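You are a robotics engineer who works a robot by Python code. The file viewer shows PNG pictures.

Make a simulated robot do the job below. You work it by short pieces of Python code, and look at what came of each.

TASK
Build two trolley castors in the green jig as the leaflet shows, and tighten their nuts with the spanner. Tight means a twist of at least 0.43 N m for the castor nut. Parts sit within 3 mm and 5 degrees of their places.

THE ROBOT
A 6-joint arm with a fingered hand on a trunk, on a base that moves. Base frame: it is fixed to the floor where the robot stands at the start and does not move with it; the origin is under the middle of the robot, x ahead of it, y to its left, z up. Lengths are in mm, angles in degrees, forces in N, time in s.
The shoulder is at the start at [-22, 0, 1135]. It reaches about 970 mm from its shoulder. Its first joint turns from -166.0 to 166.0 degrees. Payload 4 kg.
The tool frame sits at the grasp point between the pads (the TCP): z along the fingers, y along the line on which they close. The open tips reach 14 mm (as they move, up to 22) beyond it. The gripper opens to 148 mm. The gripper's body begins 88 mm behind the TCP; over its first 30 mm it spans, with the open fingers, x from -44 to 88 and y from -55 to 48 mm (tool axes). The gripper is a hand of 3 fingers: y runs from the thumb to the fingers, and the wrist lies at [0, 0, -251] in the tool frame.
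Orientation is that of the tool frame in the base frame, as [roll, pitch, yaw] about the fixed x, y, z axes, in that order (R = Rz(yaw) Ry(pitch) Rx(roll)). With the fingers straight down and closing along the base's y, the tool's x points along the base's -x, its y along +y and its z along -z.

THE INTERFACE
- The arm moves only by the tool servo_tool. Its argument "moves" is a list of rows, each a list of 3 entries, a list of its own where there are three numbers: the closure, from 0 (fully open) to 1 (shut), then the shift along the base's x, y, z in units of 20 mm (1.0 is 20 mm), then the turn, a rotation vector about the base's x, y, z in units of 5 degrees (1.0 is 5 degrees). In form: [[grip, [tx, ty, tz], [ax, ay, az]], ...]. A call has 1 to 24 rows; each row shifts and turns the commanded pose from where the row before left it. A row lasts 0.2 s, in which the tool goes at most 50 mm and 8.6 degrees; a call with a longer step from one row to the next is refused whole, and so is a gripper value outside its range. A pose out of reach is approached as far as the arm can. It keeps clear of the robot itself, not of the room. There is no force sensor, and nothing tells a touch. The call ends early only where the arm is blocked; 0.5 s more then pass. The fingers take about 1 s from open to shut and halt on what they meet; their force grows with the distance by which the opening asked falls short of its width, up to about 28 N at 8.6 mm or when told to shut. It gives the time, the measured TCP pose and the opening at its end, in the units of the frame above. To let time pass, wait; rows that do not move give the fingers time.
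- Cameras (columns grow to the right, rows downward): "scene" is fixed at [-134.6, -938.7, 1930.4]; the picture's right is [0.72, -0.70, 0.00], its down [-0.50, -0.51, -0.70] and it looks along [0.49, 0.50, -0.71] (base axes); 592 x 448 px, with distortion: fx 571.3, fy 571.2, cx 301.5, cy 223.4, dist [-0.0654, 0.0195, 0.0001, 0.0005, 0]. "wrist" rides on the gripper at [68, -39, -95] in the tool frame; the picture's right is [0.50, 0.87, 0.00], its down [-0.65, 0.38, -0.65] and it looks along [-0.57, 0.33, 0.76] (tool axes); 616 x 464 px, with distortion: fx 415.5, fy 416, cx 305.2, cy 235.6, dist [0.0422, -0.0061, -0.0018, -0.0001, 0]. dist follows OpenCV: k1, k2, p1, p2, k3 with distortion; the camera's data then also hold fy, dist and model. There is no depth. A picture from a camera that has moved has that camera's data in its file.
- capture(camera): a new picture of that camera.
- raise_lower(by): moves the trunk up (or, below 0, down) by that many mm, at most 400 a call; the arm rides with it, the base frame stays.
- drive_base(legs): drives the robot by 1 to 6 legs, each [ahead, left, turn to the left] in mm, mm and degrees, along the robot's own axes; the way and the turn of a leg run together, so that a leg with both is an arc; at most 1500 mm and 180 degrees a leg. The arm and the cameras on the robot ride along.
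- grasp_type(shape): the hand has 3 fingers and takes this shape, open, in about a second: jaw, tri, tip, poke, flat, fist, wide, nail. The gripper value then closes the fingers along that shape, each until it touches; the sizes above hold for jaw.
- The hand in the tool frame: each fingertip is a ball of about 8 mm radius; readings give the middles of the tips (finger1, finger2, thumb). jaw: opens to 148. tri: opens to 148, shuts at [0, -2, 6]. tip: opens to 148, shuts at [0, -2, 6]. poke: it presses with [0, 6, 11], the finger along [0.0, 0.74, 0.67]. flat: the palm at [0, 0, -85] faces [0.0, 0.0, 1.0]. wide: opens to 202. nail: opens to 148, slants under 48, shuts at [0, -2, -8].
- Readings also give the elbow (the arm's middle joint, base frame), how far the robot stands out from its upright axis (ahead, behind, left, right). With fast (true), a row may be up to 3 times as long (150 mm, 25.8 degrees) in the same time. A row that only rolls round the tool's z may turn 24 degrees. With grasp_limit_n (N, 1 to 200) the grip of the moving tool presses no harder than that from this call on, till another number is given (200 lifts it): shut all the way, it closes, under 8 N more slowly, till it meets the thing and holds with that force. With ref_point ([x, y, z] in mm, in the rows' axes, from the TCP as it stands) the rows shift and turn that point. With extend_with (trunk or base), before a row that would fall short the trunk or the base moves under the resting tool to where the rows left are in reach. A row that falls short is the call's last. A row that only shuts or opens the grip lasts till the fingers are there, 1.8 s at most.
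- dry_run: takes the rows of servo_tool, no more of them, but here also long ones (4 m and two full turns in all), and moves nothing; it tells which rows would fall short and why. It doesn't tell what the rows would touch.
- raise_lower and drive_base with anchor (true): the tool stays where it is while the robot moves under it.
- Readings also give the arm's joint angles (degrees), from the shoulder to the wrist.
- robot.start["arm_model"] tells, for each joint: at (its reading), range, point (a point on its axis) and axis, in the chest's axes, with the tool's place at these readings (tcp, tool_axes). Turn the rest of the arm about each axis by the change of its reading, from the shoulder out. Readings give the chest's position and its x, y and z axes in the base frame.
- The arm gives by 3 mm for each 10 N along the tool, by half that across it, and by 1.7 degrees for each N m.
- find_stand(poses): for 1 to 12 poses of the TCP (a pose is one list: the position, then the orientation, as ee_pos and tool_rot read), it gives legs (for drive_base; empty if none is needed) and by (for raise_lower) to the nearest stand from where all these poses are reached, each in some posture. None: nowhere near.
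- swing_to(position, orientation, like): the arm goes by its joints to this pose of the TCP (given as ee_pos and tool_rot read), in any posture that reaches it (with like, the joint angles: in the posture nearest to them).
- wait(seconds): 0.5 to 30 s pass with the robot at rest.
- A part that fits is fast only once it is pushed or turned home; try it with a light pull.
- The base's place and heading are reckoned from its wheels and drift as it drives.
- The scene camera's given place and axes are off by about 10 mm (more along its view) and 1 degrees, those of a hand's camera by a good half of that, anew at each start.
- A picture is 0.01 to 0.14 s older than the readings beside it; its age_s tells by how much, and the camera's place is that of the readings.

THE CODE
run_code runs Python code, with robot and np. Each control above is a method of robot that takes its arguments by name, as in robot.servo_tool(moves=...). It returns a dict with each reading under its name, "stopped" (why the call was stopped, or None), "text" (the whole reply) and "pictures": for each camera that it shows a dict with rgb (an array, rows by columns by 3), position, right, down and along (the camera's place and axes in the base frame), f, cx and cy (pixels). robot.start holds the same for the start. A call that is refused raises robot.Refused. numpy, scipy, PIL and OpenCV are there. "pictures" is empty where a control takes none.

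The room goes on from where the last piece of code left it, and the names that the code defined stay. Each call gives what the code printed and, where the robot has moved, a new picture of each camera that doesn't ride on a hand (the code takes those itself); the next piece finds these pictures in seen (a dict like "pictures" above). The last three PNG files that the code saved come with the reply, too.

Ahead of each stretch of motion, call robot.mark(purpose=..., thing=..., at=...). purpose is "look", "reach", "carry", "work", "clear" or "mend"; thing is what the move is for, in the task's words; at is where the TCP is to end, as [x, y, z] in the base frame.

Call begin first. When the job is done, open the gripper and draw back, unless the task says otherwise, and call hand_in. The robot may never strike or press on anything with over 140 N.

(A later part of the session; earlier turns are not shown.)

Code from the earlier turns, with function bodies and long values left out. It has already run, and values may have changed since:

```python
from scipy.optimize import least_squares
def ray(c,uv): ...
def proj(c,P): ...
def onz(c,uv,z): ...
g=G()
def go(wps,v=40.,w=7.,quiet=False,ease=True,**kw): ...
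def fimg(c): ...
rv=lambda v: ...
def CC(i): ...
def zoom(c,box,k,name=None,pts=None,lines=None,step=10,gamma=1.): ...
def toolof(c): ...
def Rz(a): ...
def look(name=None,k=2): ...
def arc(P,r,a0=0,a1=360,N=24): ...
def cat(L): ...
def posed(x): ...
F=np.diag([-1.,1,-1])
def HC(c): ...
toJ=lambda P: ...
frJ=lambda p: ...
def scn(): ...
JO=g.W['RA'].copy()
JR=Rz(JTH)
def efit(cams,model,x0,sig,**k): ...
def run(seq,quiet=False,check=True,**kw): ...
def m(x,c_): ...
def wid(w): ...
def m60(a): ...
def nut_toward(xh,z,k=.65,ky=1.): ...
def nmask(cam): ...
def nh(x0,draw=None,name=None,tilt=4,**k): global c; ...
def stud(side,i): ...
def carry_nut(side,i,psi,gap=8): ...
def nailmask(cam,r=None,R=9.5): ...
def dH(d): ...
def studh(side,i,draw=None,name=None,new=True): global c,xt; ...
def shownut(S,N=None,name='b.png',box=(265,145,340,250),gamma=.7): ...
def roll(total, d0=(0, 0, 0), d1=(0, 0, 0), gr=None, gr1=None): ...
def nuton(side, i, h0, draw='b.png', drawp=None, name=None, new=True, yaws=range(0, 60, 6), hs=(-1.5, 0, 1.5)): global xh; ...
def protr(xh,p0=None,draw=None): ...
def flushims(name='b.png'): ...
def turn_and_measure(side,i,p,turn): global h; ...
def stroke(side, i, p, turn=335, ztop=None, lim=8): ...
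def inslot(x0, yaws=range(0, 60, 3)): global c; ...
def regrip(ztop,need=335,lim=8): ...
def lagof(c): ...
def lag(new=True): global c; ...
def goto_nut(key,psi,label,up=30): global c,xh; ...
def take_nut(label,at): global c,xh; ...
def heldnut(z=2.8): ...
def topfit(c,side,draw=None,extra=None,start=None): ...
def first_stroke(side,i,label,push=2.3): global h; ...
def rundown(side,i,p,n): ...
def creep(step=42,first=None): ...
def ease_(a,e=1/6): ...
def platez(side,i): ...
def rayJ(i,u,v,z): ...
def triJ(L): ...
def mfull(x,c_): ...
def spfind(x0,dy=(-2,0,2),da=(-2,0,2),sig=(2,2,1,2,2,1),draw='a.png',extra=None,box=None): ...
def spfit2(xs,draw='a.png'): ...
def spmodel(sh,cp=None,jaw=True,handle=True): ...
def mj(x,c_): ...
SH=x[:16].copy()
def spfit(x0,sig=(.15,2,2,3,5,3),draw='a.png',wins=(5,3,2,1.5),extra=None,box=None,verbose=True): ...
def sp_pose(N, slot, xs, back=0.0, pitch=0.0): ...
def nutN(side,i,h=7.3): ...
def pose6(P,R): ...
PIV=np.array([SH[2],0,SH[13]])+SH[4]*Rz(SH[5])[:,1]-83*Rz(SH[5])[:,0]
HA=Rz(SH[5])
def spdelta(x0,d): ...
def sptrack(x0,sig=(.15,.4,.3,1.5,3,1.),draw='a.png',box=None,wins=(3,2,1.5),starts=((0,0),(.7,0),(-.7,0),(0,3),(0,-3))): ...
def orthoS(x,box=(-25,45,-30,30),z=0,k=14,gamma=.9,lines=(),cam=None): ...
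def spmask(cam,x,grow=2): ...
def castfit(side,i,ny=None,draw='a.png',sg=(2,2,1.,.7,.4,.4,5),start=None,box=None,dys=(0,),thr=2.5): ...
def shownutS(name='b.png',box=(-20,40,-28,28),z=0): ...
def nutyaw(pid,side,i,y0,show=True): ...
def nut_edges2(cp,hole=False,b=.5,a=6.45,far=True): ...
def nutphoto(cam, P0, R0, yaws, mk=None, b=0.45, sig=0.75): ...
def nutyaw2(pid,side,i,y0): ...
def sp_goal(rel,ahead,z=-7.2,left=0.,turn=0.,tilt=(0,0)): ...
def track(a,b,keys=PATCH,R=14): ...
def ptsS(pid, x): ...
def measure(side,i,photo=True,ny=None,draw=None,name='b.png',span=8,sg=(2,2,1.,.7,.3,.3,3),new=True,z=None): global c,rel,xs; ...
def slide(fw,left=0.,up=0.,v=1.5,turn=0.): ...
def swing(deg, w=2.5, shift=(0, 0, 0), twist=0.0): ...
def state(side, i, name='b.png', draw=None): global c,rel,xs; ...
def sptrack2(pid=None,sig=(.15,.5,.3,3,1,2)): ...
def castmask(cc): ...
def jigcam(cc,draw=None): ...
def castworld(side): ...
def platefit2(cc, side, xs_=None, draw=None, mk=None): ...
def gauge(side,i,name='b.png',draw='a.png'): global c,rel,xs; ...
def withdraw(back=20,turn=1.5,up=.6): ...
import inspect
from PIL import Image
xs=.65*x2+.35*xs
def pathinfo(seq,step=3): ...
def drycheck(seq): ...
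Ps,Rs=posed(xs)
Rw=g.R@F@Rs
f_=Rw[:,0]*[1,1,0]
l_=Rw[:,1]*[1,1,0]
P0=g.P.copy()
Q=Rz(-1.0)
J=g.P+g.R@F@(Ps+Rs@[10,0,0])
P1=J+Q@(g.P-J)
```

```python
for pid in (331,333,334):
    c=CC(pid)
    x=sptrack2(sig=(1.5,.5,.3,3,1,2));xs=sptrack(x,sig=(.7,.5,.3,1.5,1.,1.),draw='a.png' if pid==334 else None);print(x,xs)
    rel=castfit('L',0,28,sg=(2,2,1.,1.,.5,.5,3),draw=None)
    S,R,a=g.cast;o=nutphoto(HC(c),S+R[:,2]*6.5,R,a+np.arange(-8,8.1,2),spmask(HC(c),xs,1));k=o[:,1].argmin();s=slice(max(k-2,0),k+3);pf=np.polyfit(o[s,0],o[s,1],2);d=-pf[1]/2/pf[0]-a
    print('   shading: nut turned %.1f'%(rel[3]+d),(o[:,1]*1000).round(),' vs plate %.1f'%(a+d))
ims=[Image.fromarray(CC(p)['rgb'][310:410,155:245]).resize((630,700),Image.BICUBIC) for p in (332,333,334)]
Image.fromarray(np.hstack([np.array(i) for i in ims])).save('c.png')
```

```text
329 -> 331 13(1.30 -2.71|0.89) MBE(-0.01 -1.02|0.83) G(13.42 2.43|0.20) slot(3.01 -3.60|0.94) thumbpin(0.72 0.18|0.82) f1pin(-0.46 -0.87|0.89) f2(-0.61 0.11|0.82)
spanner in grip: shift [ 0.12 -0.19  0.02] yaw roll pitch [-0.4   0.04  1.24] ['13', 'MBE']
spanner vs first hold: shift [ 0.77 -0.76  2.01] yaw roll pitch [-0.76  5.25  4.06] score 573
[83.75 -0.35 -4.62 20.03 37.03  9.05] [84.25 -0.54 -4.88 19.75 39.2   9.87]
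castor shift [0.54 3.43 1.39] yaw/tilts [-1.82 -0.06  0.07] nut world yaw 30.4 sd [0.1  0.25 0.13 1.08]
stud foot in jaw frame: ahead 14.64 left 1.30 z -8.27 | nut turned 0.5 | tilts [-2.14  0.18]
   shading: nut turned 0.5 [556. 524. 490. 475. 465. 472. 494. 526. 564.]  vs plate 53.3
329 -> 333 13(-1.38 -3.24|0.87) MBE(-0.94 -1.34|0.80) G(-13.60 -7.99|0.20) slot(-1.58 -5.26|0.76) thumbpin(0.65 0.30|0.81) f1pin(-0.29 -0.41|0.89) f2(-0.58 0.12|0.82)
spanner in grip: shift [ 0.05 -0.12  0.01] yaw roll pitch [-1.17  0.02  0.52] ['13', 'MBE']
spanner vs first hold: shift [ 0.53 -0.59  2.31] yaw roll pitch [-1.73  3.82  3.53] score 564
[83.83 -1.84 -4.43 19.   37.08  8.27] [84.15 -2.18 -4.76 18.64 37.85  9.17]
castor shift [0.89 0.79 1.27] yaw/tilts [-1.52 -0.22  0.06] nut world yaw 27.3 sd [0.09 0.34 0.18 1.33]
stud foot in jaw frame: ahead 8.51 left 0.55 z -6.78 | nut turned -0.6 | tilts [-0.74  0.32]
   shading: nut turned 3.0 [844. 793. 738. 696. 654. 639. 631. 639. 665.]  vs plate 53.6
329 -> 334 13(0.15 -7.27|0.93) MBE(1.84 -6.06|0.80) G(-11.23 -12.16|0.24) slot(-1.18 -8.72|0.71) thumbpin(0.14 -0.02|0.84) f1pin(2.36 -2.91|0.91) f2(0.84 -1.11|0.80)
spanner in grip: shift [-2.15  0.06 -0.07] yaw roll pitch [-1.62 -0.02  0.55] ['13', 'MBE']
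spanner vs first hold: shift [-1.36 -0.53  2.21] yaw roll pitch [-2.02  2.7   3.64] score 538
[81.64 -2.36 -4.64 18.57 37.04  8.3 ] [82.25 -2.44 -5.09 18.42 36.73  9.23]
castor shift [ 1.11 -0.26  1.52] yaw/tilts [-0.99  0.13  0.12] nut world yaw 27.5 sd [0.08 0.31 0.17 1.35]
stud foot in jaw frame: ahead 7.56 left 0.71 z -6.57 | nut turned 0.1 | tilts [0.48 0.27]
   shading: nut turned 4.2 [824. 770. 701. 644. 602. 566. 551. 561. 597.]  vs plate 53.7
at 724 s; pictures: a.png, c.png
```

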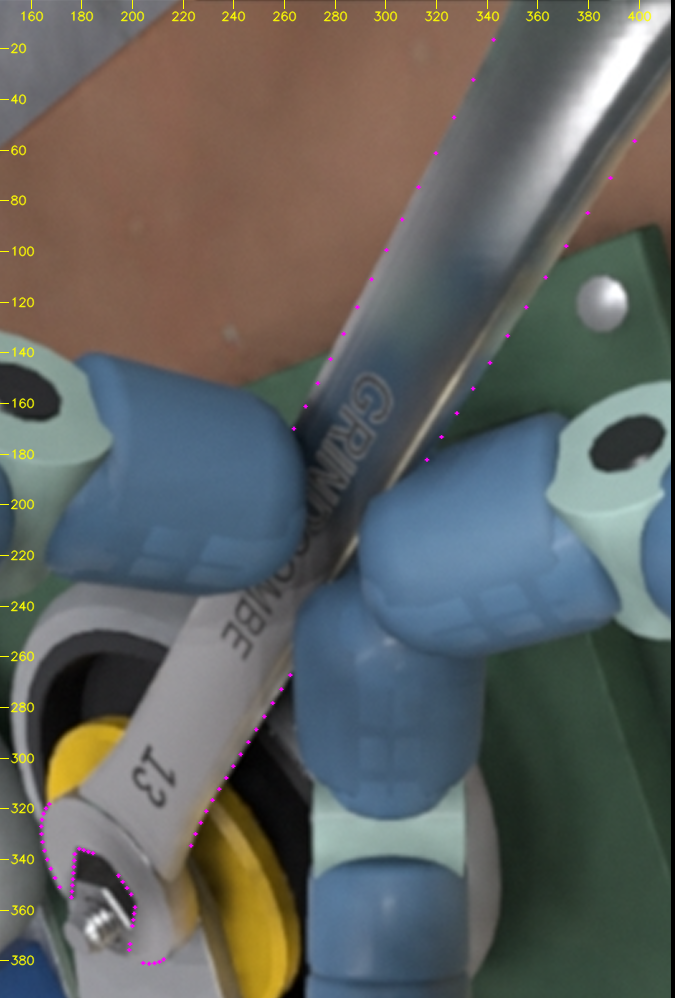

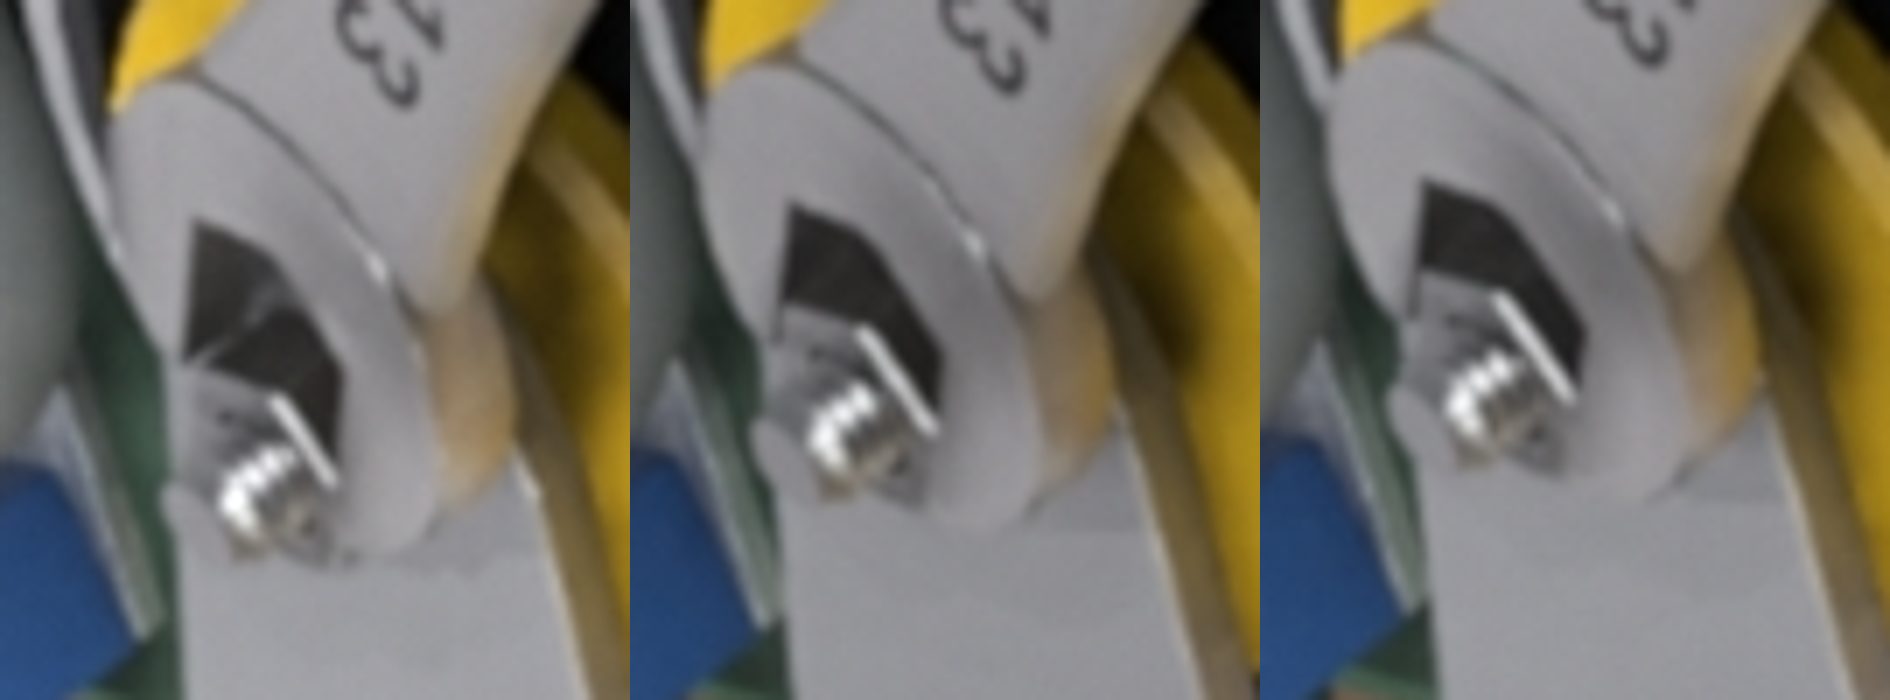

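```python
c=CC(334);Ps,Rs=posed(xs);Rw=g.R@F@Rs;f_=Rw[:,0]*[1,1,0];l_=Rw[:,1]*[1,1,0];Q=Rz(2.2);J=g.P+g.R@F@(Ps+Rs@[4,0,0]);P1=J+Q@(g.P-J)-1.0*l_
robot.mark(purpose='mend',thing='spanner in line with the left axle nut',at=[float(v) for v in P1+1.5*f_])
go([(P1-.7*f_,Q@g.R,1.),(P1+1.5*f_,Q@g.R,1.)],v=1.5,w=1.0,ease=False,quiet=True)
def meas2(side,i,ny=None,name='b.png',draw=None,span=8,new=True,sx=1.5,photo=True):
    global c,xs,rel
    if new: c=look()
    xs=sptrack2(sig=(sx,.5,.3,3,1,2));rel=castfit(side,i,ny,sg=(2,2,1.,1.,.5,.5,3),draw=draw)
    if photo:
        S,R,a=g.cast;o=nutphoto(HC(c),S+R[:,2]*6.5,R,a+np.arange(-span,span+.1,2),spmask(HC(c),xs,1));k=o[:,1].argmin();s=slice(max(k-2,0),k+3);pf=np.polyfit(o[s,0],o[s,1],2);d=-pf[1]/2/pf[0]-a
        g.turn2=rel[3]+d;g.vsplate=a+d;print('   shading: nut turned %.1f'%(rel[3]+d),(o[:,1]*1000).round(),' vs plate %.1f'%(a+d))
    shownutS(name)
meas2('L',0,30)
```

```text
pic 335 tcp [533.35 -17.2  916.86] off [ 1.74  0.98 -1.68] rot [-0.35  0.01 -0.22] tips [ 6.42  6.18 18.7 ] [-8.6 -8.8 -6.1]
329 -> 335 13(0.28 -7.84|0.92) MBE(2.52 -7.08|0.72) G(-10.88 -11.60|0.24) slot(-1.37 -9.20|0.72) thumbpin(0.55 0.25|0.81) f1pin(2.01 -2.41|0.91) f2(0.54 -1.14|0.79)
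spanner in grip: shift [-2.72  0.14 -0.08] yaw roll pitch [-1.68 -0.04  0.35] ['13', 'MBE']
castor shift [-0.17  1.37  0.3 ] yaw/tilts [-1.24 -0.24  0.25] nut world yaw 29.6 sd [0.16 0.37 0.21 2.71]
stud foot in jaw frame: ahead 3.00 left 0.30 z -8.04 | nut turned -0.7 | tilts [0.25 1.24]
   shading: nut turned -9.3 [283. 287. 295. 303. 305. 314. 324. 331. 337.]  vs plate 43.3
at 725 s; pictures: scene, b.png
```

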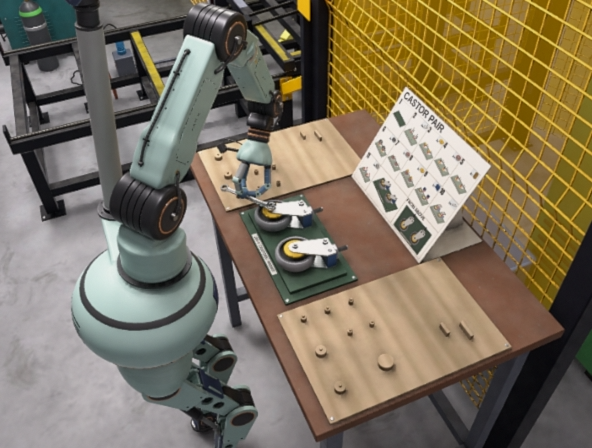

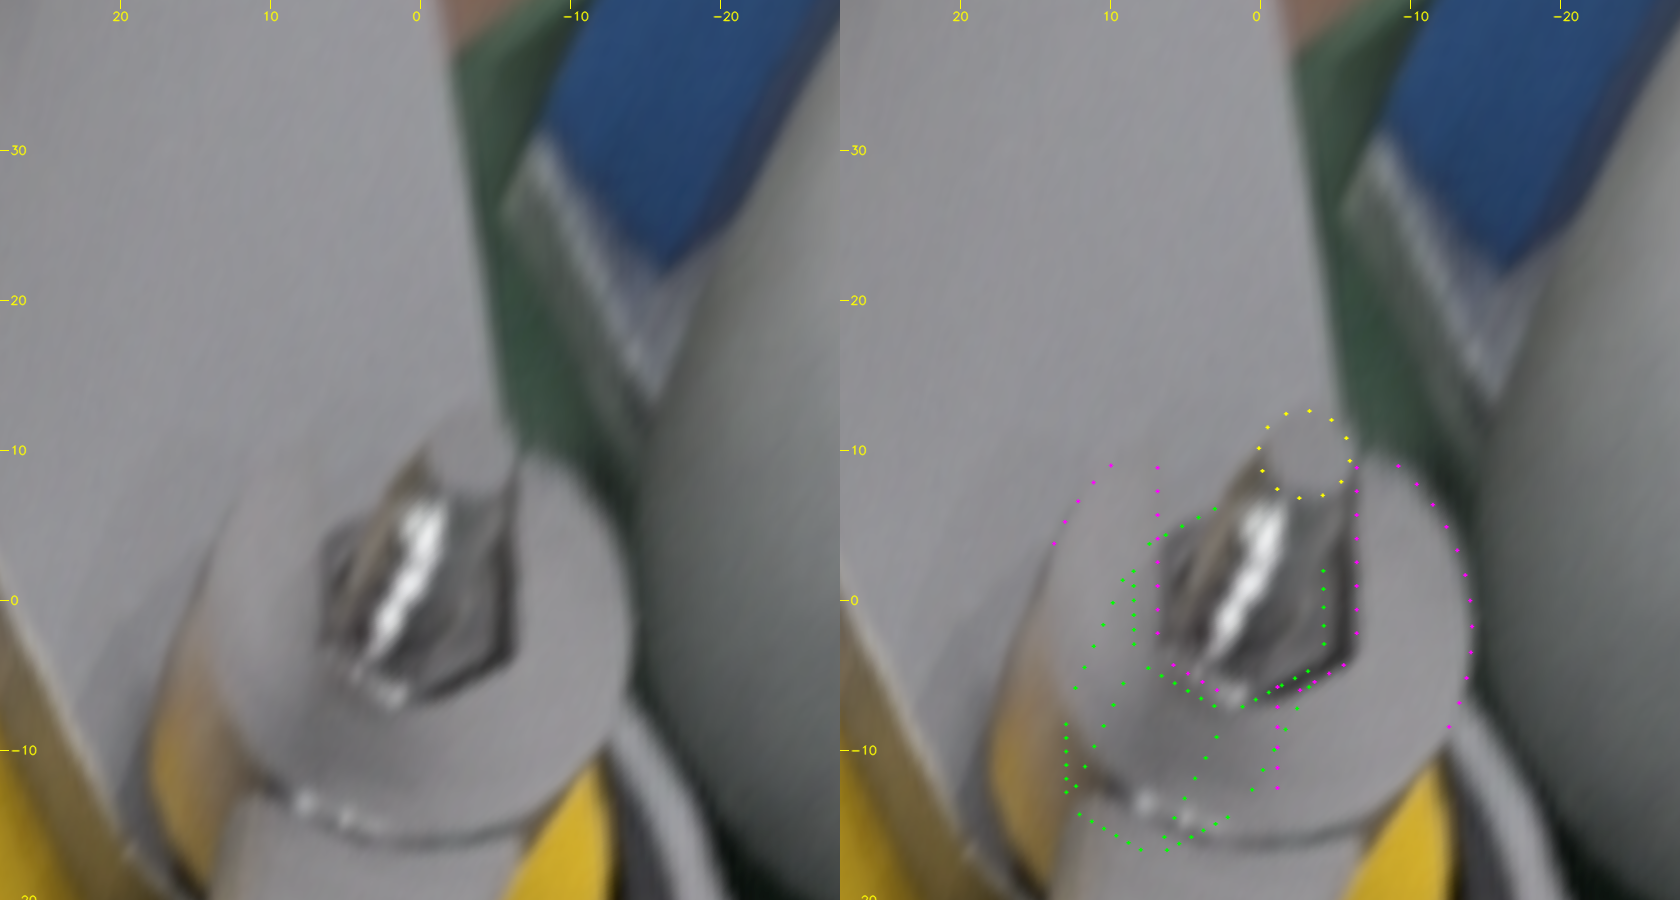

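```python
xs=sptrack(xs,sig=(.5,.5,.3,1.5,.7,.7),draw=None)*.4+xs*.6
g.ref=(335,xs.copy(),ptsS(335,xs));g.dguess=np.zeros(6)
rel=castfit('L',0,30,sg=(2,2,1.,1.,.5,.5,3),draw=None)
g.piv=g.P+g.R@F@g.cast[0];g.swung=0;Rw=g.R@F@posed(xs)[1];f_=Rw[:,0]*[1,1,0]
print('pivot J',toJ(g.piv+g.off))
robot.mark(purpose='work',thing='tighten the left axle nut',at=[float(v) for v in g.piv+Rz(-40)@(g.P-g.piv)])
def swing2(deg,w=2.5,fw=0.,up=0.,first=3):
    # turn the hand about the nut's axis, clockwise; a small settling shift rides along in the first rows
    n=max(1,int(np.ceil(abs(deg)/w)));seq=[];f_=(g.R@F@posed(xs)[1])[:,0]*[1,1,0]
    for k in range(1,n+1):
        Q=Rz(-deg*k/n);a=min(1,k/min(first,n));seq.append((g.piv+Q@(g.P+a*(fw*f_+[0,0,up])-g.piv),Q@g.R,1.))
    g.swung+=deg;return run(seq,quiet=True)
swing2(40,w=2.5,fw=.7,up=-1.2)
g.dguess=np.array([0,-.5,0,1.,0,0]);gauge('L',0)
```

```text
spanner vs first hold: shift [-1.74 -0.46  2.27] yaw roll pitch [-2.09  1.48  3.76] score 521
castor shift [-0.17  1.37  0.3 ] yaw/tilts [-1.24 -0.24  0.25] nut world yaw 29.6 sd [0.16 0.37 0.21 2.71]
stud foot in jaw frame: ahead 2.79 left 0.60 z -7.75 | nut turned -0.5 | tilts [0.68 0.63]
pivot J [ -0.2  151.73  50.3 ]
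pic 336 tcp [587.26 -26.18 914.66] off [-0.82  0.5  -2.68] rot [-0.19 -0.07 -0.06] tips [6.59 6.94 8.31] [-8.3 -7.3 -6.8]
303 -> 336 thumbpin(14.77 27.80|0.34) f1pin(1.31 -1.69|0.97) f2(-0.42 -3.67|0.86)
spanner vs first hold: shift [-2.3  -2.16  1.83] yaw roll pitch [-0.22  3.85  2.84] score 317
castor shift [0.51 0.27 1.04] yaw/tilts [ 1.09 -1.2   0.43] nut world yaw 53.1 sd [0.23 0.74 0.37 1.81]
stud foot in jaw frame: ahead 3.42 left 1.33 z -5.60 | nut turned 1.3 | tilts [-1.23 -0.12]
>> swung 40.0 jaw azimuth 283.2 | thumb 14.8 px | nut [  0.21 150.47  51.54] castor rot [-1.2   0.42  1.39] | hand lag jig 0.57 readings 0.40 up -2.17 [-24.0, 37.4, 0.0, 102.5, 8.4, 70.6, 26.4]
at 729 s; pictures: scene, a.png, b.png
```

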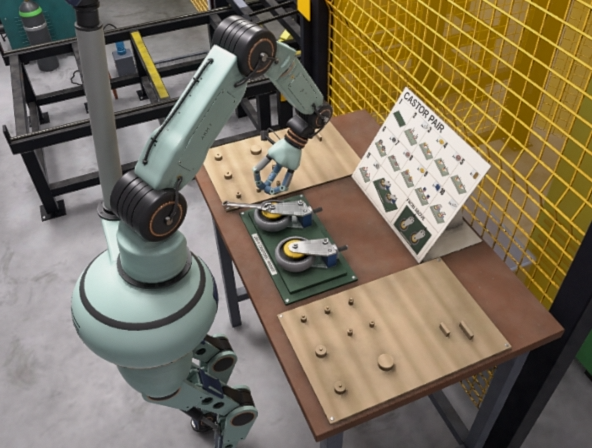

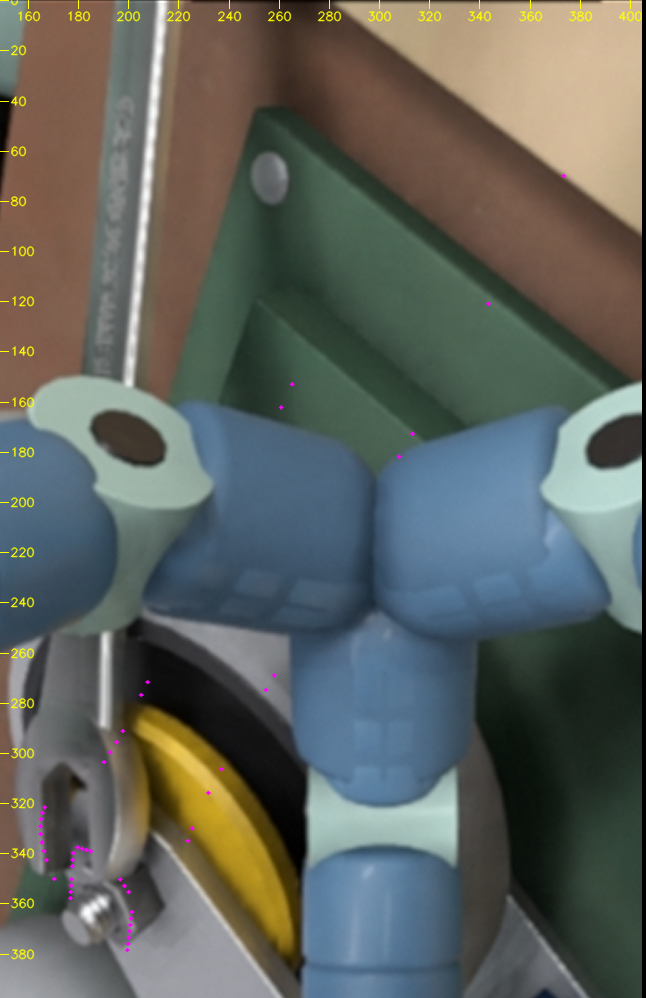

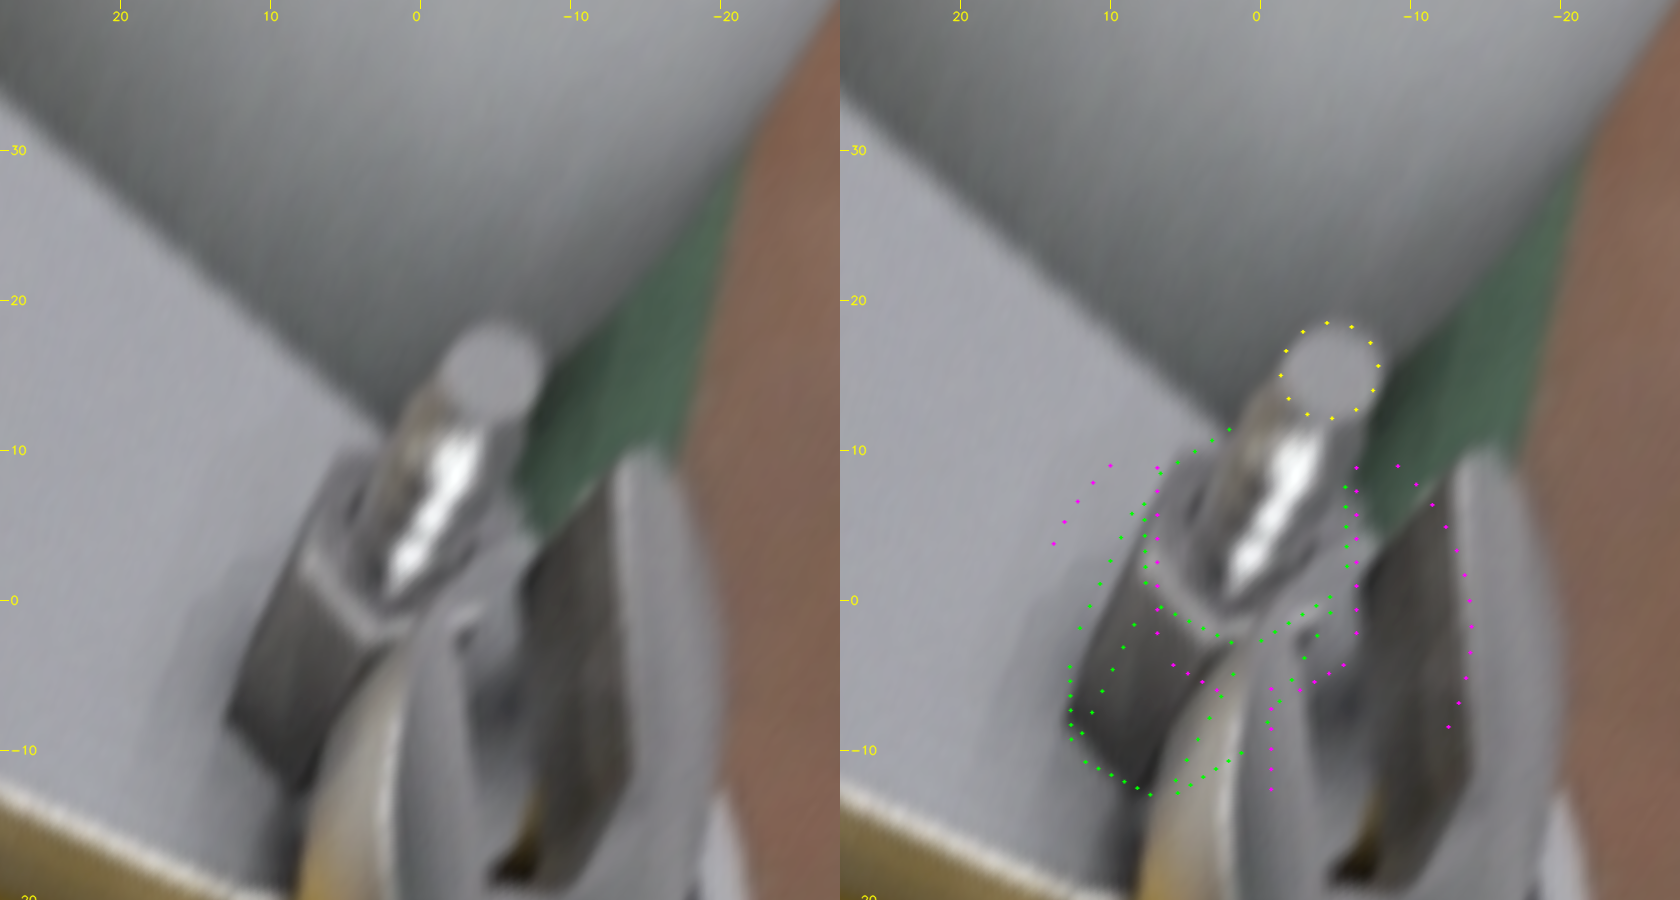

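```python
c=look('a.png')
s=robot.capture(camera='scene')['pictures']['scene'];Image.fromarray(s['rgb'][150:270,190:350]).resize((1280,960),Image.LANCZOS).save('b.png')
print(g.last['text'])
```

```text
pic 337 tcp [587.26 -26.18 914.66] off [-0.82  0.5  -2.68] rot [-0.19 -0.07 -0.06] tips [6.59 6.94 8.31] [-8.3 -7.3 -6.8]
time: 729.0
ee_pos: [587.6, -25.4, 914.7]
tool_rot: [-142.7, 8.8, 64.7]
width: 0.1
shape: nail
fingertips: [[6.1, 2.5, -8.3], [-6.1, 3.3, -7.3], [0.4, -8.3, -6.8]]
joint angles: [-24.0, 37.4, 0.0, 102.5, 8.4, 70.6, 26.4]
elbow: [515.6, -88.3, 1377.4]
joints allow a turn about the tool's z of: [140.0, -190.0]
trunk travel left (down, up): [-284.0, 33.0]
robot x, y, heading: [243.9, -94.2, -21.5]
stands out: [508.0, 271.0, 359.0, 260.0]
chest position: [198.9, -76.8, 1139.0]
chest axes: [[0.9248, -0.3603, -0.1221], [0.363, 0.9318, 0.0], [0.1138, -0.0443, 0.9925]]
at 729 s; pictures: a.png, b.png
```

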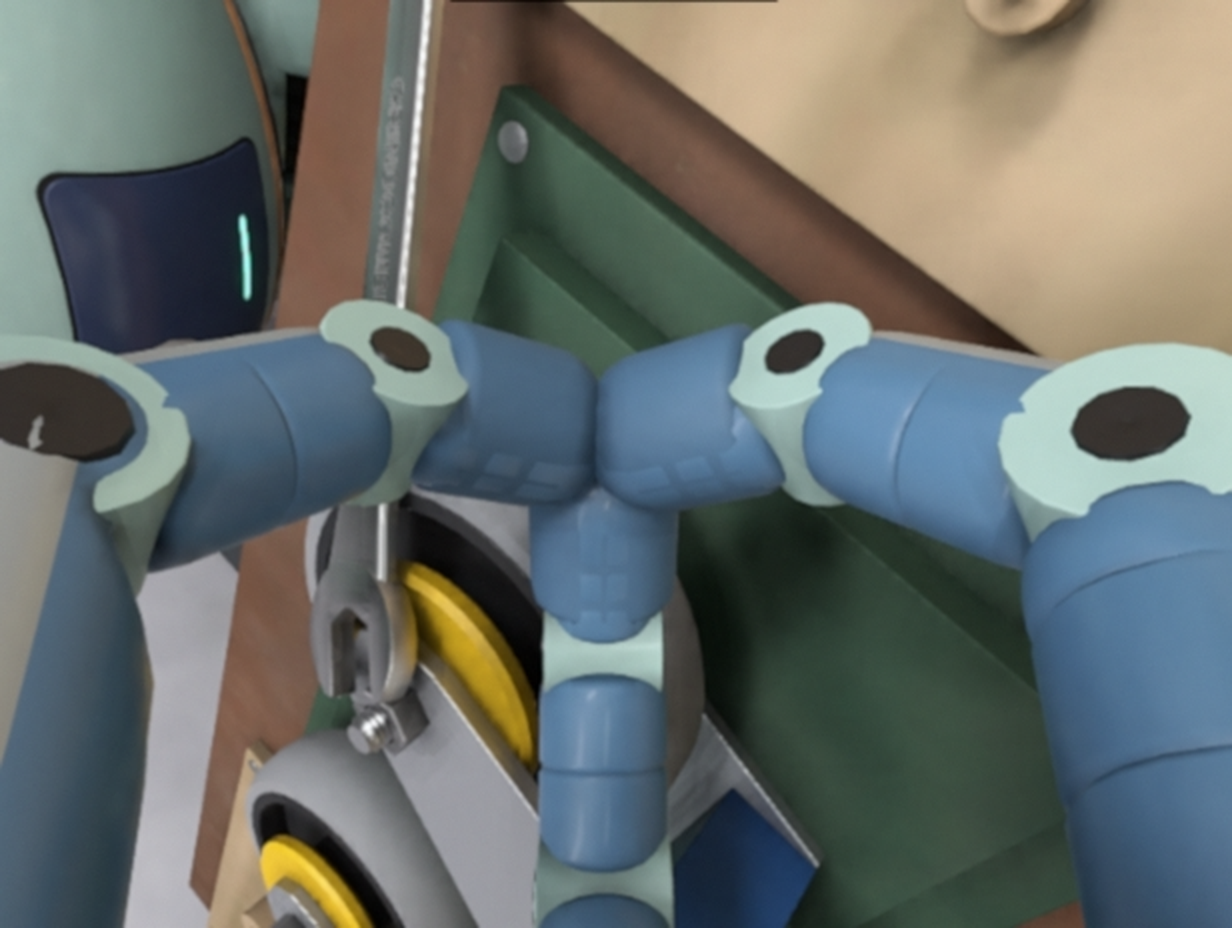

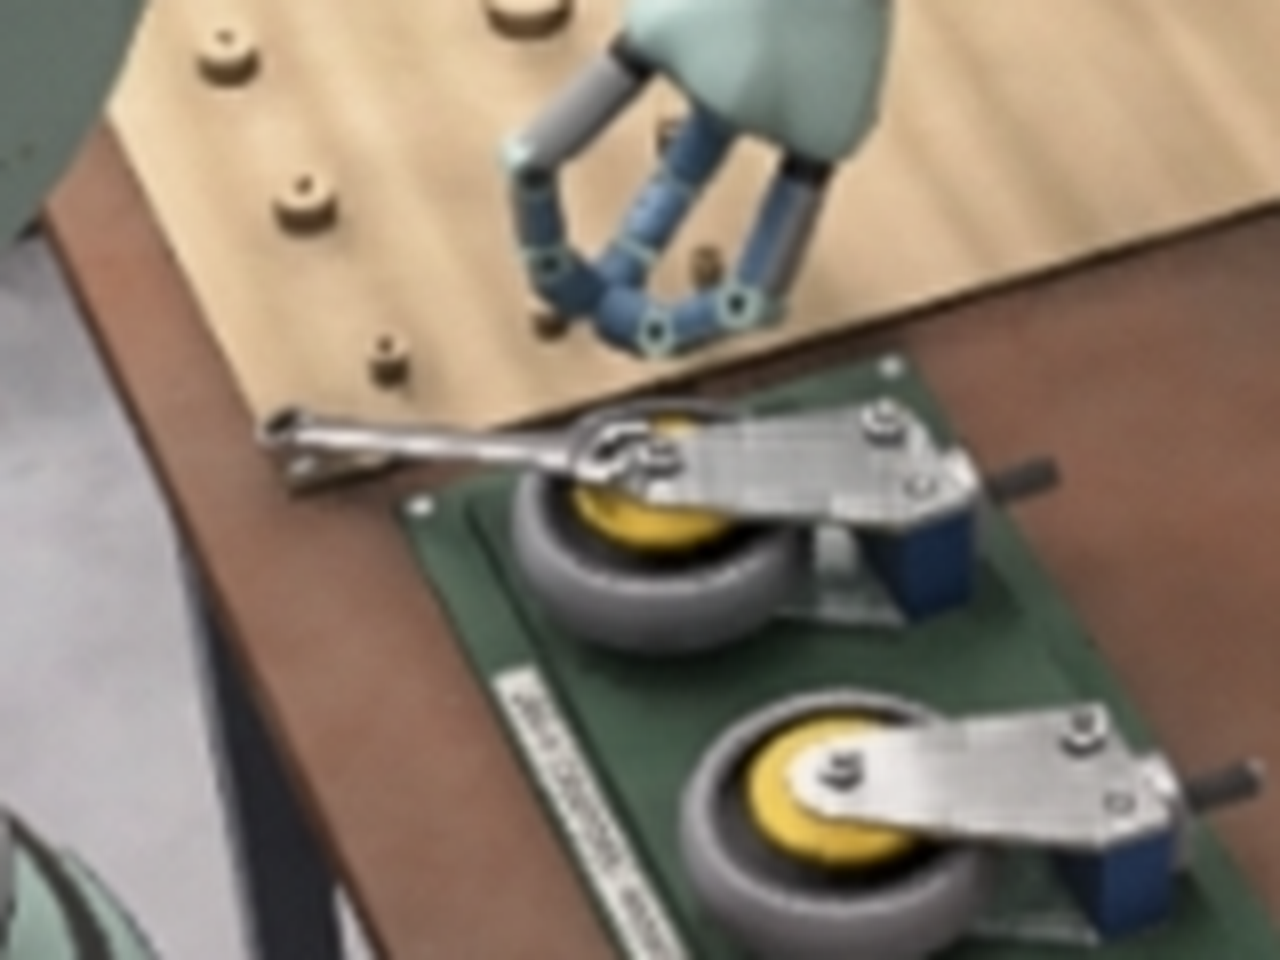

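```python
c=CC(336);sc=scn();sc['id']='S_drop';
try: fimg(sc)
except Exception as e: print('fimg',e)
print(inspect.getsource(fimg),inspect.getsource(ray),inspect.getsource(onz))
for z in (-15,-8,-3,5): print('ring at z',z,toJ(onz(sc,(226.0,203.1),JO[2]+z)))
for z in (45,50,55): print('jaw at z',z,toJ(onz(sc,(267,207),JO[2]+z)),toJ(onz(c,(178,325),JO[2]+z)))
zoom(sc,(210,185,310,235),14,'a.png');zoom(c,(140,240,260,400),6,'b.png');zoom(c,(160,0,280,170),6,'c.png')
```

```text
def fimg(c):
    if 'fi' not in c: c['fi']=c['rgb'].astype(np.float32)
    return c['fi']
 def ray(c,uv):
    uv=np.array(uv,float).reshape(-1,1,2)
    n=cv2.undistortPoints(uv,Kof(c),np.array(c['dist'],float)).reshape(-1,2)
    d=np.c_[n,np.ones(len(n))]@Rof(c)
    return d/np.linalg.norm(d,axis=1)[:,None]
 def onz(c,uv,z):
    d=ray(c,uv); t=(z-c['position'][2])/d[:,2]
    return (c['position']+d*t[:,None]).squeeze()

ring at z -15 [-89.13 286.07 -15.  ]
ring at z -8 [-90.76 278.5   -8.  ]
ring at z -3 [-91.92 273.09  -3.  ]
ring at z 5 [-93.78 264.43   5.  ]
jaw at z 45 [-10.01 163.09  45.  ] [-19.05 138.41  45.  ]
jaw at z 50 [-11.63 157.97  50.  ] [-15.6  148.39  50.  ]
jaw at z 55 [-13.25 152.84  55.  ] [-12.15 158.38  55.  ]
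at 729 s; pictures: a.png, b.png, c.png
```

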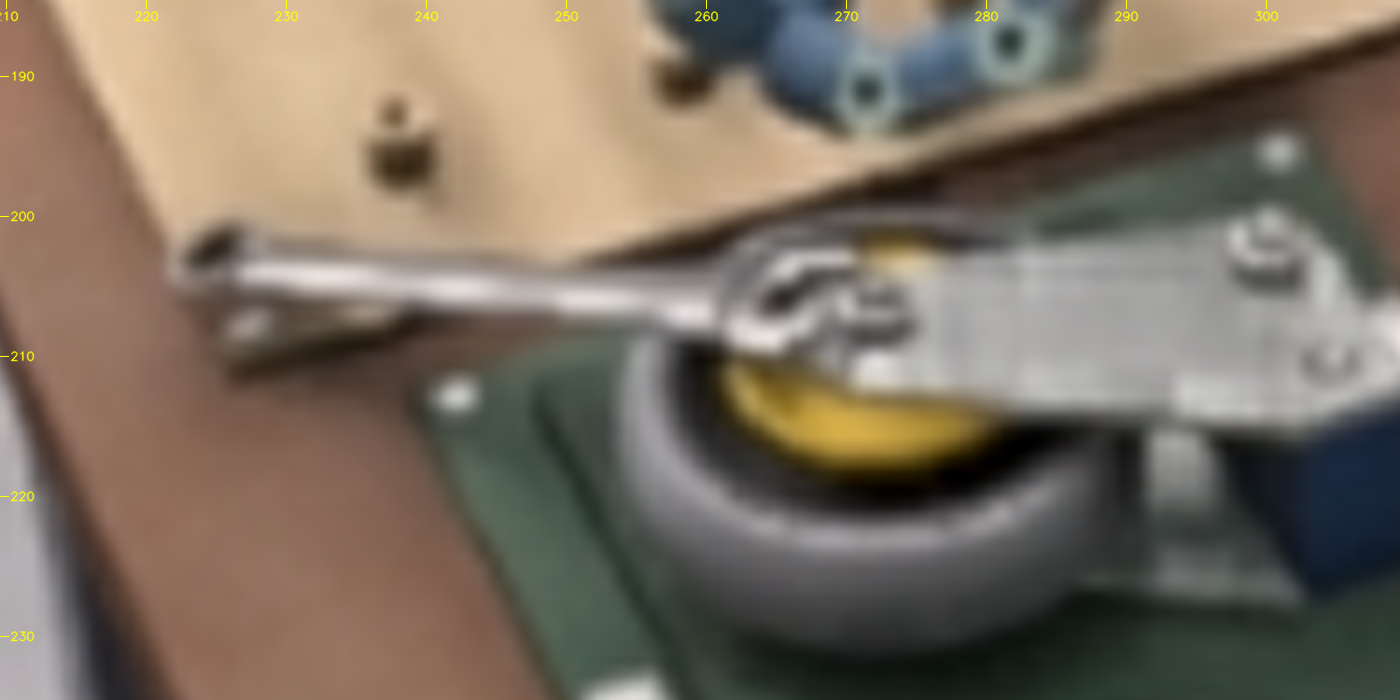

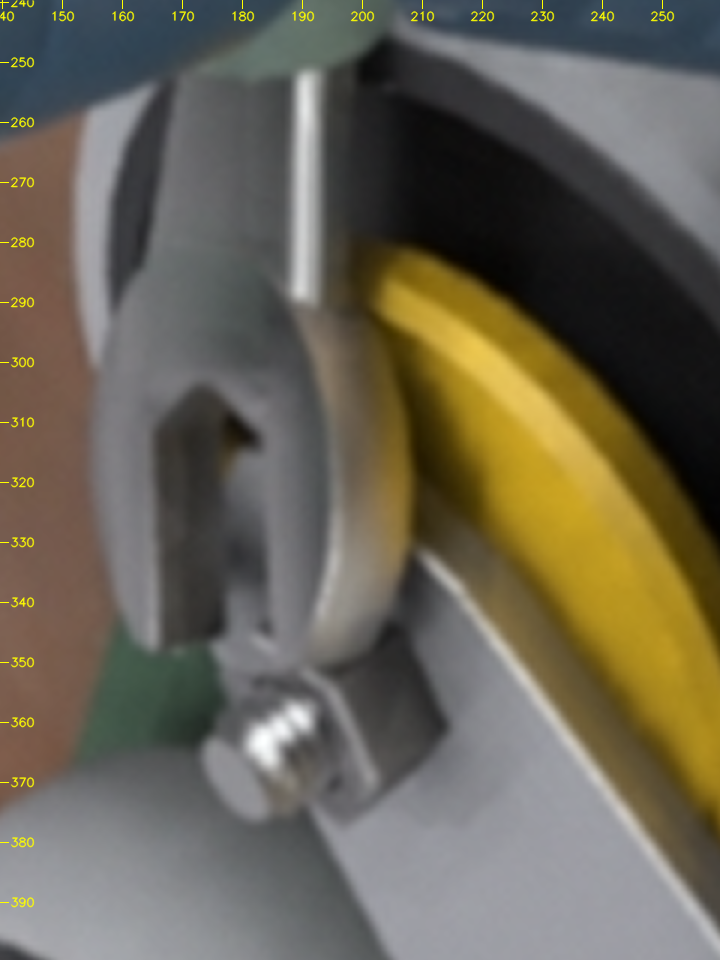

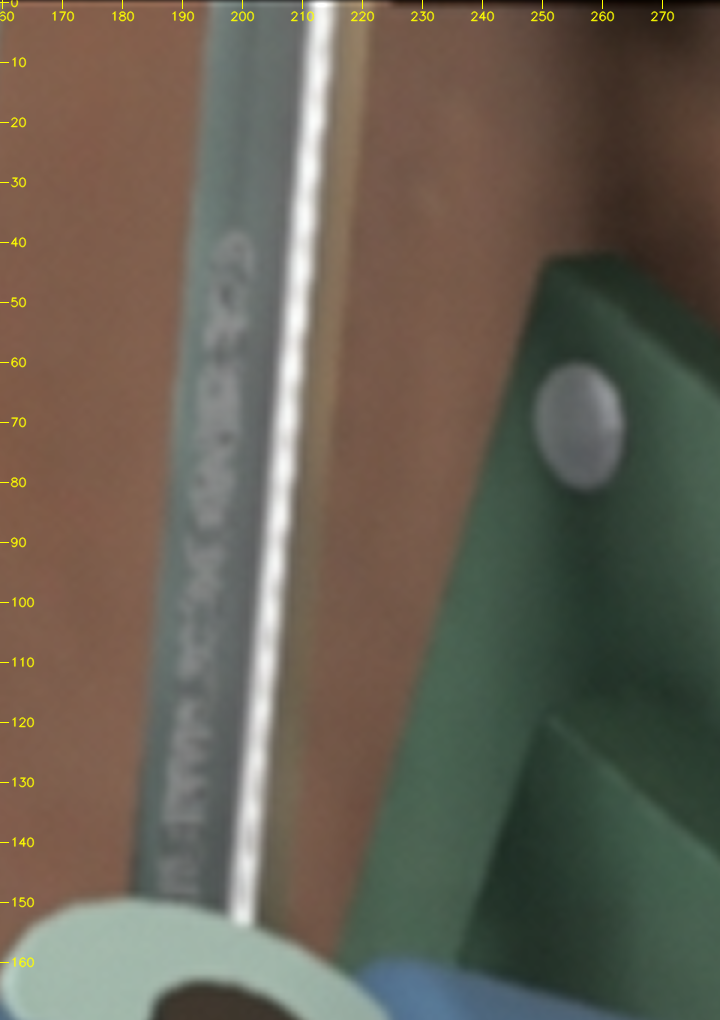

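```python
SH0=SH.copy();HA0=HA.copy();PIV0=PIV.copy()
SH=SH0.copy();SH[4]*=-1;SH[5]*=-1;SH[13]=-2.9;HA=Rz(SH[5]);PIV=PIV0*[1,-1,1];PIV[2]=-2.9
c=jigcam(CC(336))
def hpose(y):
    # y: jaw seat top in J, azimuth of the handle (towards the jaw), pitch, roll about the handle
    R=JR@Rz(y[3])@rv([0,y[4],0])@rv([y[5],0,0])@HA.T;return frJ(y[:3]),R
RINGC=lambda:np.array([SH[2],0,SH[13]])-148.6*HA[:,0]+SH[4]*HA[:,1]
def spfull(cp):
    w,xc,cx,Rh=SH[:4];p,T=spmodel(SH,cp);L=[(p,T),arc([cx,0,-.4],Rh,70,130,8)]
    return cat(L)
def mdrop(y,c_):
    P,R=hpose(y);cp=R.T@(c_['position']-P)
    if c_['id']=='S_drop':
        L=[spmodel(SH,cp,jaw=False),arc(RINGC()+[0,0,3.],10.3,N=16)];p,T=cat(L)
    else: p,T=spfull(cp)
    return c_,P+p@R.T,T@R.T
# start from hand-read points
pts_w={'tipR':((9.3,-6.65,0),(166,348)),'tipL':((9.3,6.65,0),(185,348)),'apex':((-7.3,0,0),(173.5,303.5)),'cR':((-3.6,-6.65,0),(165,312))}
def f(y):
    P,R=hpose(y);r=[(proj(c,P+R@np.array(q))[0]-uv) for q,uv in pts_w.values()]
    r.append((proj(sc,P+R@(RINGC()+[0,0,3]))[0]-[225,202.5])*2);r.append((proj(sc,P+R@[-7.3,0,0])[0]-[264.5,206.5]))
    for s,uv in ((50,None),):
        pass
    H=np.array([np.array([SH[2],0,SH[13]])-s*HA[:,0]+SH[4]*HA[:,1] for s in (60,120)]);u=proj(c,P+H@R.T);n=np.array([u[1,1]-u[0,1],u[0,0]-u[1,0]]);n/=np.linalg.norm(n)
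    r.append([(np.array(q)-u[0])@n for q in ((208,0),(195.5,140))]);return np.concatenate(r)
o=least_squares(f,[-12,156,54,305,-20,0],loss='soft_l1');y0=o.x;print(y0,o.fun.round(1))
mkw=nailmask(HC(c),np.array([6.6,6.9,8.3]),11)
y=efit([c,sc],mdrop,y0,[3,3,3,3,3,8],wins=(4,3,2,1.5),masks=[mkw,np.zeros((448,592),bool)],draw='a.png');g.drop=y
P,R=hpose(y);print('ring J',toJ(P+R@RINGC()));print([toJ(P+R@(np.array([SH[2],0,SH[13]])-s*HA[:,0]+SH[4]*HA[:,1])).round(1) for s in (0,20,40,60,80,100,120)])
```

```text
[ -11.15  161.68   55.29  304.93  -22.35 -103.42] [-3.8  0.  -0.7 -0.8 12.4  0.1  7.3  0.3  2.8  0.4  0.2 -1.4 -0.2 -0.4]
efit n 161 med 0.21 in 0.84 x [ -12.11  159.96   53.53  305.01  -22.55 -111.14] sd [0.15 0.36 0.21 0.22 0.17 0.32]
ring J [-94.08 271.14  -4.47]
[array([-15.3, 158.7,  52.5]), array([-25.9, 173.9,  44.9]), array([-36.5, 189. ,  37.2]), array([-47.1, 204.1,  29.5]), array([-57.7, 219.3,  21.8]), array([-68.3, 234.4,  14.2]), array([-78.9, 249.5,   6.5])]
at 729 s; pictures: a.png
```

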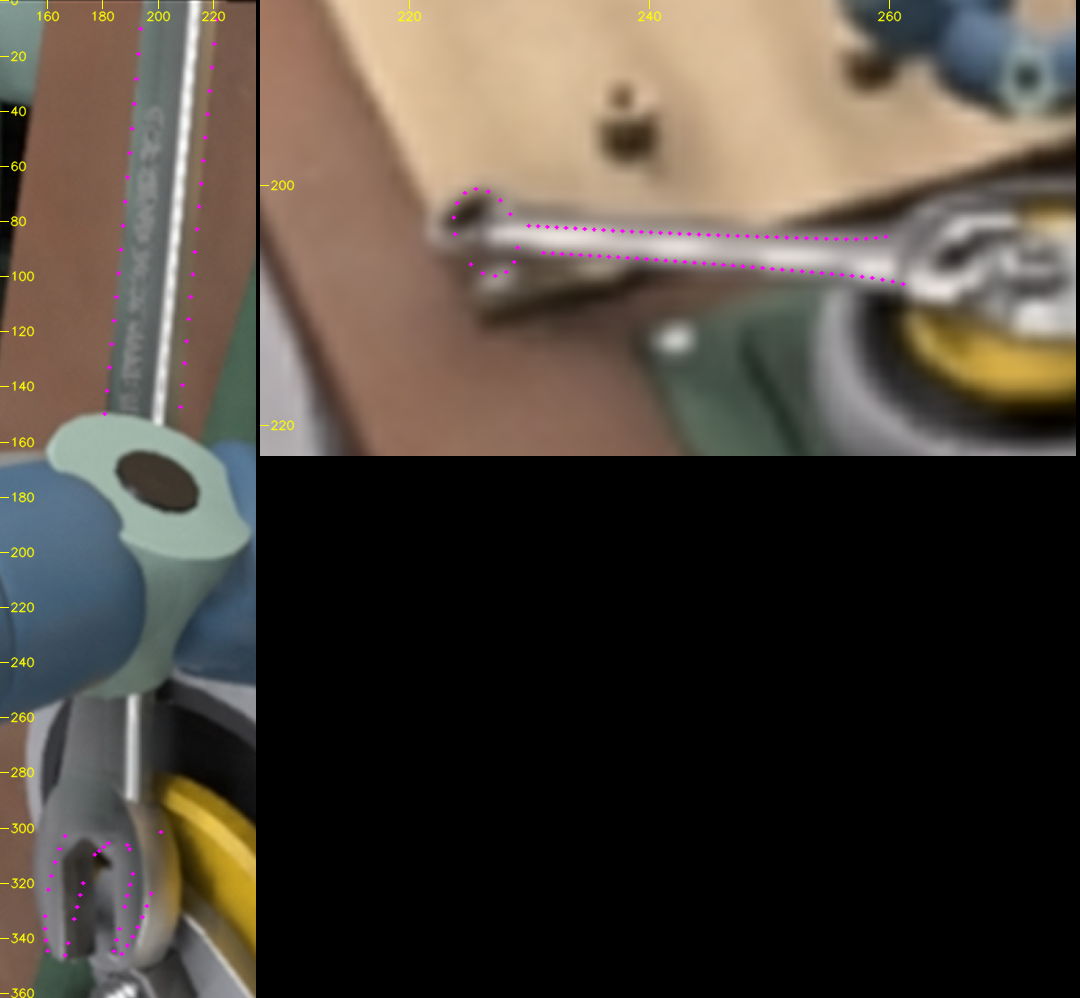

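```python
print('cam J',toJ(c['position']))
res=[]
for mir in (1,-1):
    SH=SH0.copy();SH[4]*=mir;SH[5]*=mir;SH[13]=-2.9;HA=Rz(SH[5])
    for r0 in (-40,0,40,80):
        o=least_squares(f,[-12,156,54,305,-22,r0]);P,R=hpose(o.x);print(mir,r0,o.x,'cost %.1f'%o.cost,'cam above face %.0f'%(R.T@(c['position']-P))[2],o.fun.round(1))
```

```text
cam J [ 38.51 304.52 128.21]
1 -40 [-13.35 159.52  56.02 304.8  -21.98   6.99] cost 3.1 cam above face 84 [ 0.4 -1.5  0.1  0.7 -0.2 -0.1 -0.2  1.   0.4  0.4 -0.9 -1.  -0.2  0.2]
1 0 [-13.35 159.52  56.02 304.8  -21.98   6.99] cost 3.1 cam above face 84 [ 0.4 -1.5  0.1  0.7 -0.2 -0.1 -0.2  1.   0.4  0.4 -0.9 -1.  -0.2  0.2]
1 40 [-13.35 159.52  56.02 304.8  -21.98   6.99] cost 3.1 cam above face 84 [ 0.4 -1.5  0.1  0.7 -0.2 -0.1 -0.2  1.   0.4  0.4 -0.9 -1.  -0.2  0.2]
1 80 [-13.35 159.52  56.02 304.8  -21.98   6.99] cost 3.1 cam above face 84 [ 0.4 -1.5  0.1  0.7 -0.2 -0.1 -0.2  1.   0.4  0.4 -0.9 -1.  -0.2  0.2]
-1 -40 [-12.15 158.84  55.78 307.93 -22.02  -3.14] cost 164.9 cam above face 106 [ -5.9 -10.   -3.6   7.7   7.7   5.    3.   -3.1  -0.3   2.3   0.4  -1.8
  -3.    1.7]
-1 0 [-12.15 158.84  55.78 307.93 -22.02  -3.14] cost 164.9 cam above face 106 [ -5.9 -10.   -3.6   7.7   7.7   5.    3.   -3.1  -0.3   2.3   0.4  -1.8
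  -3.    1.7]
-1 40 [-12.15 158.84  55.78 307.93 -22.02  -3.14] cost 164.9 cam above face 105 [ -5.9 -10.   -3.6   7.7   7.7   5.    3.   -3.1  -0.3   2.3   0.4  -1.8
  -3.    1.7]
-1 80 [-12.15 158.84  55.78 307.93 -22.02  -3.14] cost 164.9 cam above face 105 [ -5.9 -10.   -3.6   7.7   7.7   5.    3.   -3.1  -0.3   2.3   0.4  -1.8
  -3.    1.7]
at 729 s; pictures: none, as the robot has not moved
```

```python
SH=SH0.copy();HA=HA0.copy();PIV=PIV0.copy()
y=efit([c,sc],mdrop,[-13.35,159.52,56.02,304.8,-21.98,6.99],[3,3,3,3,3,8],wins=(3,2,1.5),masks=[mkw,np.zeros((448,592),bool)],draw='a.png');g.drop=y
P,R=hpose(y);print('ring J',toJ(P+R@RINGC()));print([toJ(P+R@(np.array([SH[2],0,SH[13]])-s*HA[:,0]+SH[4]*HA[:,1])).round(1) for s in (0,20,40,60,80,100,120)])
Pt,Rt=toolof(c);xs=pose6((Rt@F).T@(P-Pt),(Rt@F).T@R)
_nm=nailmask
rel=castfit('L',0,10,draw='b.png',sg=(2,2,1.,1.,.5,.5,15),dys=(0,-15,15,30))
S,R,a=g.cast;o=nutphoto(HC(c),S+R[:,2]*6.5,R,np.arange(0,60,4.),spmask(HC(c),xs,1));print(o[:,:2].T.round(2),'(was 53.5 vs plate)')
```

```text
efit n 174 med 0.20 in 0.79 x [-12.83 162.48  57.52 306.   -22.76   9.11] sd [0.13 0.3  0.16 0.2  0.14 0.18]
ring J [-94.23 272.43  -3.56]
[array([-13.7, 161.6,  53.9]), array([-24.5, 176.5,  46.2]), array([-35.4, 191.4,  38.5]), array([-46.2, 206.3,  30.7]), array([-57.1, 221.3,  23. ]), array([-67.9, 236.2,  15.2]), array([-78.7, 251.1,   7.5])]
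castor shift [0.56 0.55 1.15] yaw/tilts [ 0.16 -1.02  0.97] nut world yaw 27.7 sd [0.1  0.45 0.22 0.9 ]
stud foot in jaw frame: ahead 13.53 left -2.05 z -12.49 | nut turned -4.3 | tilts [-3.47 24.5 ]
[[ 0.    4.    8.   12.   16.   20.   24.   28.   32.   36.   40.   44.
  48.   52.   56.  ]
 [ 0.73  0.78  0.82  0.86  0.85  0.84  0.82  0.79  0.76  0.72  0.68  0.66
   0.66  0.63  0.68]] (was 53.5 vs plate)
at 729 s; pictures: a.png, b.png
```

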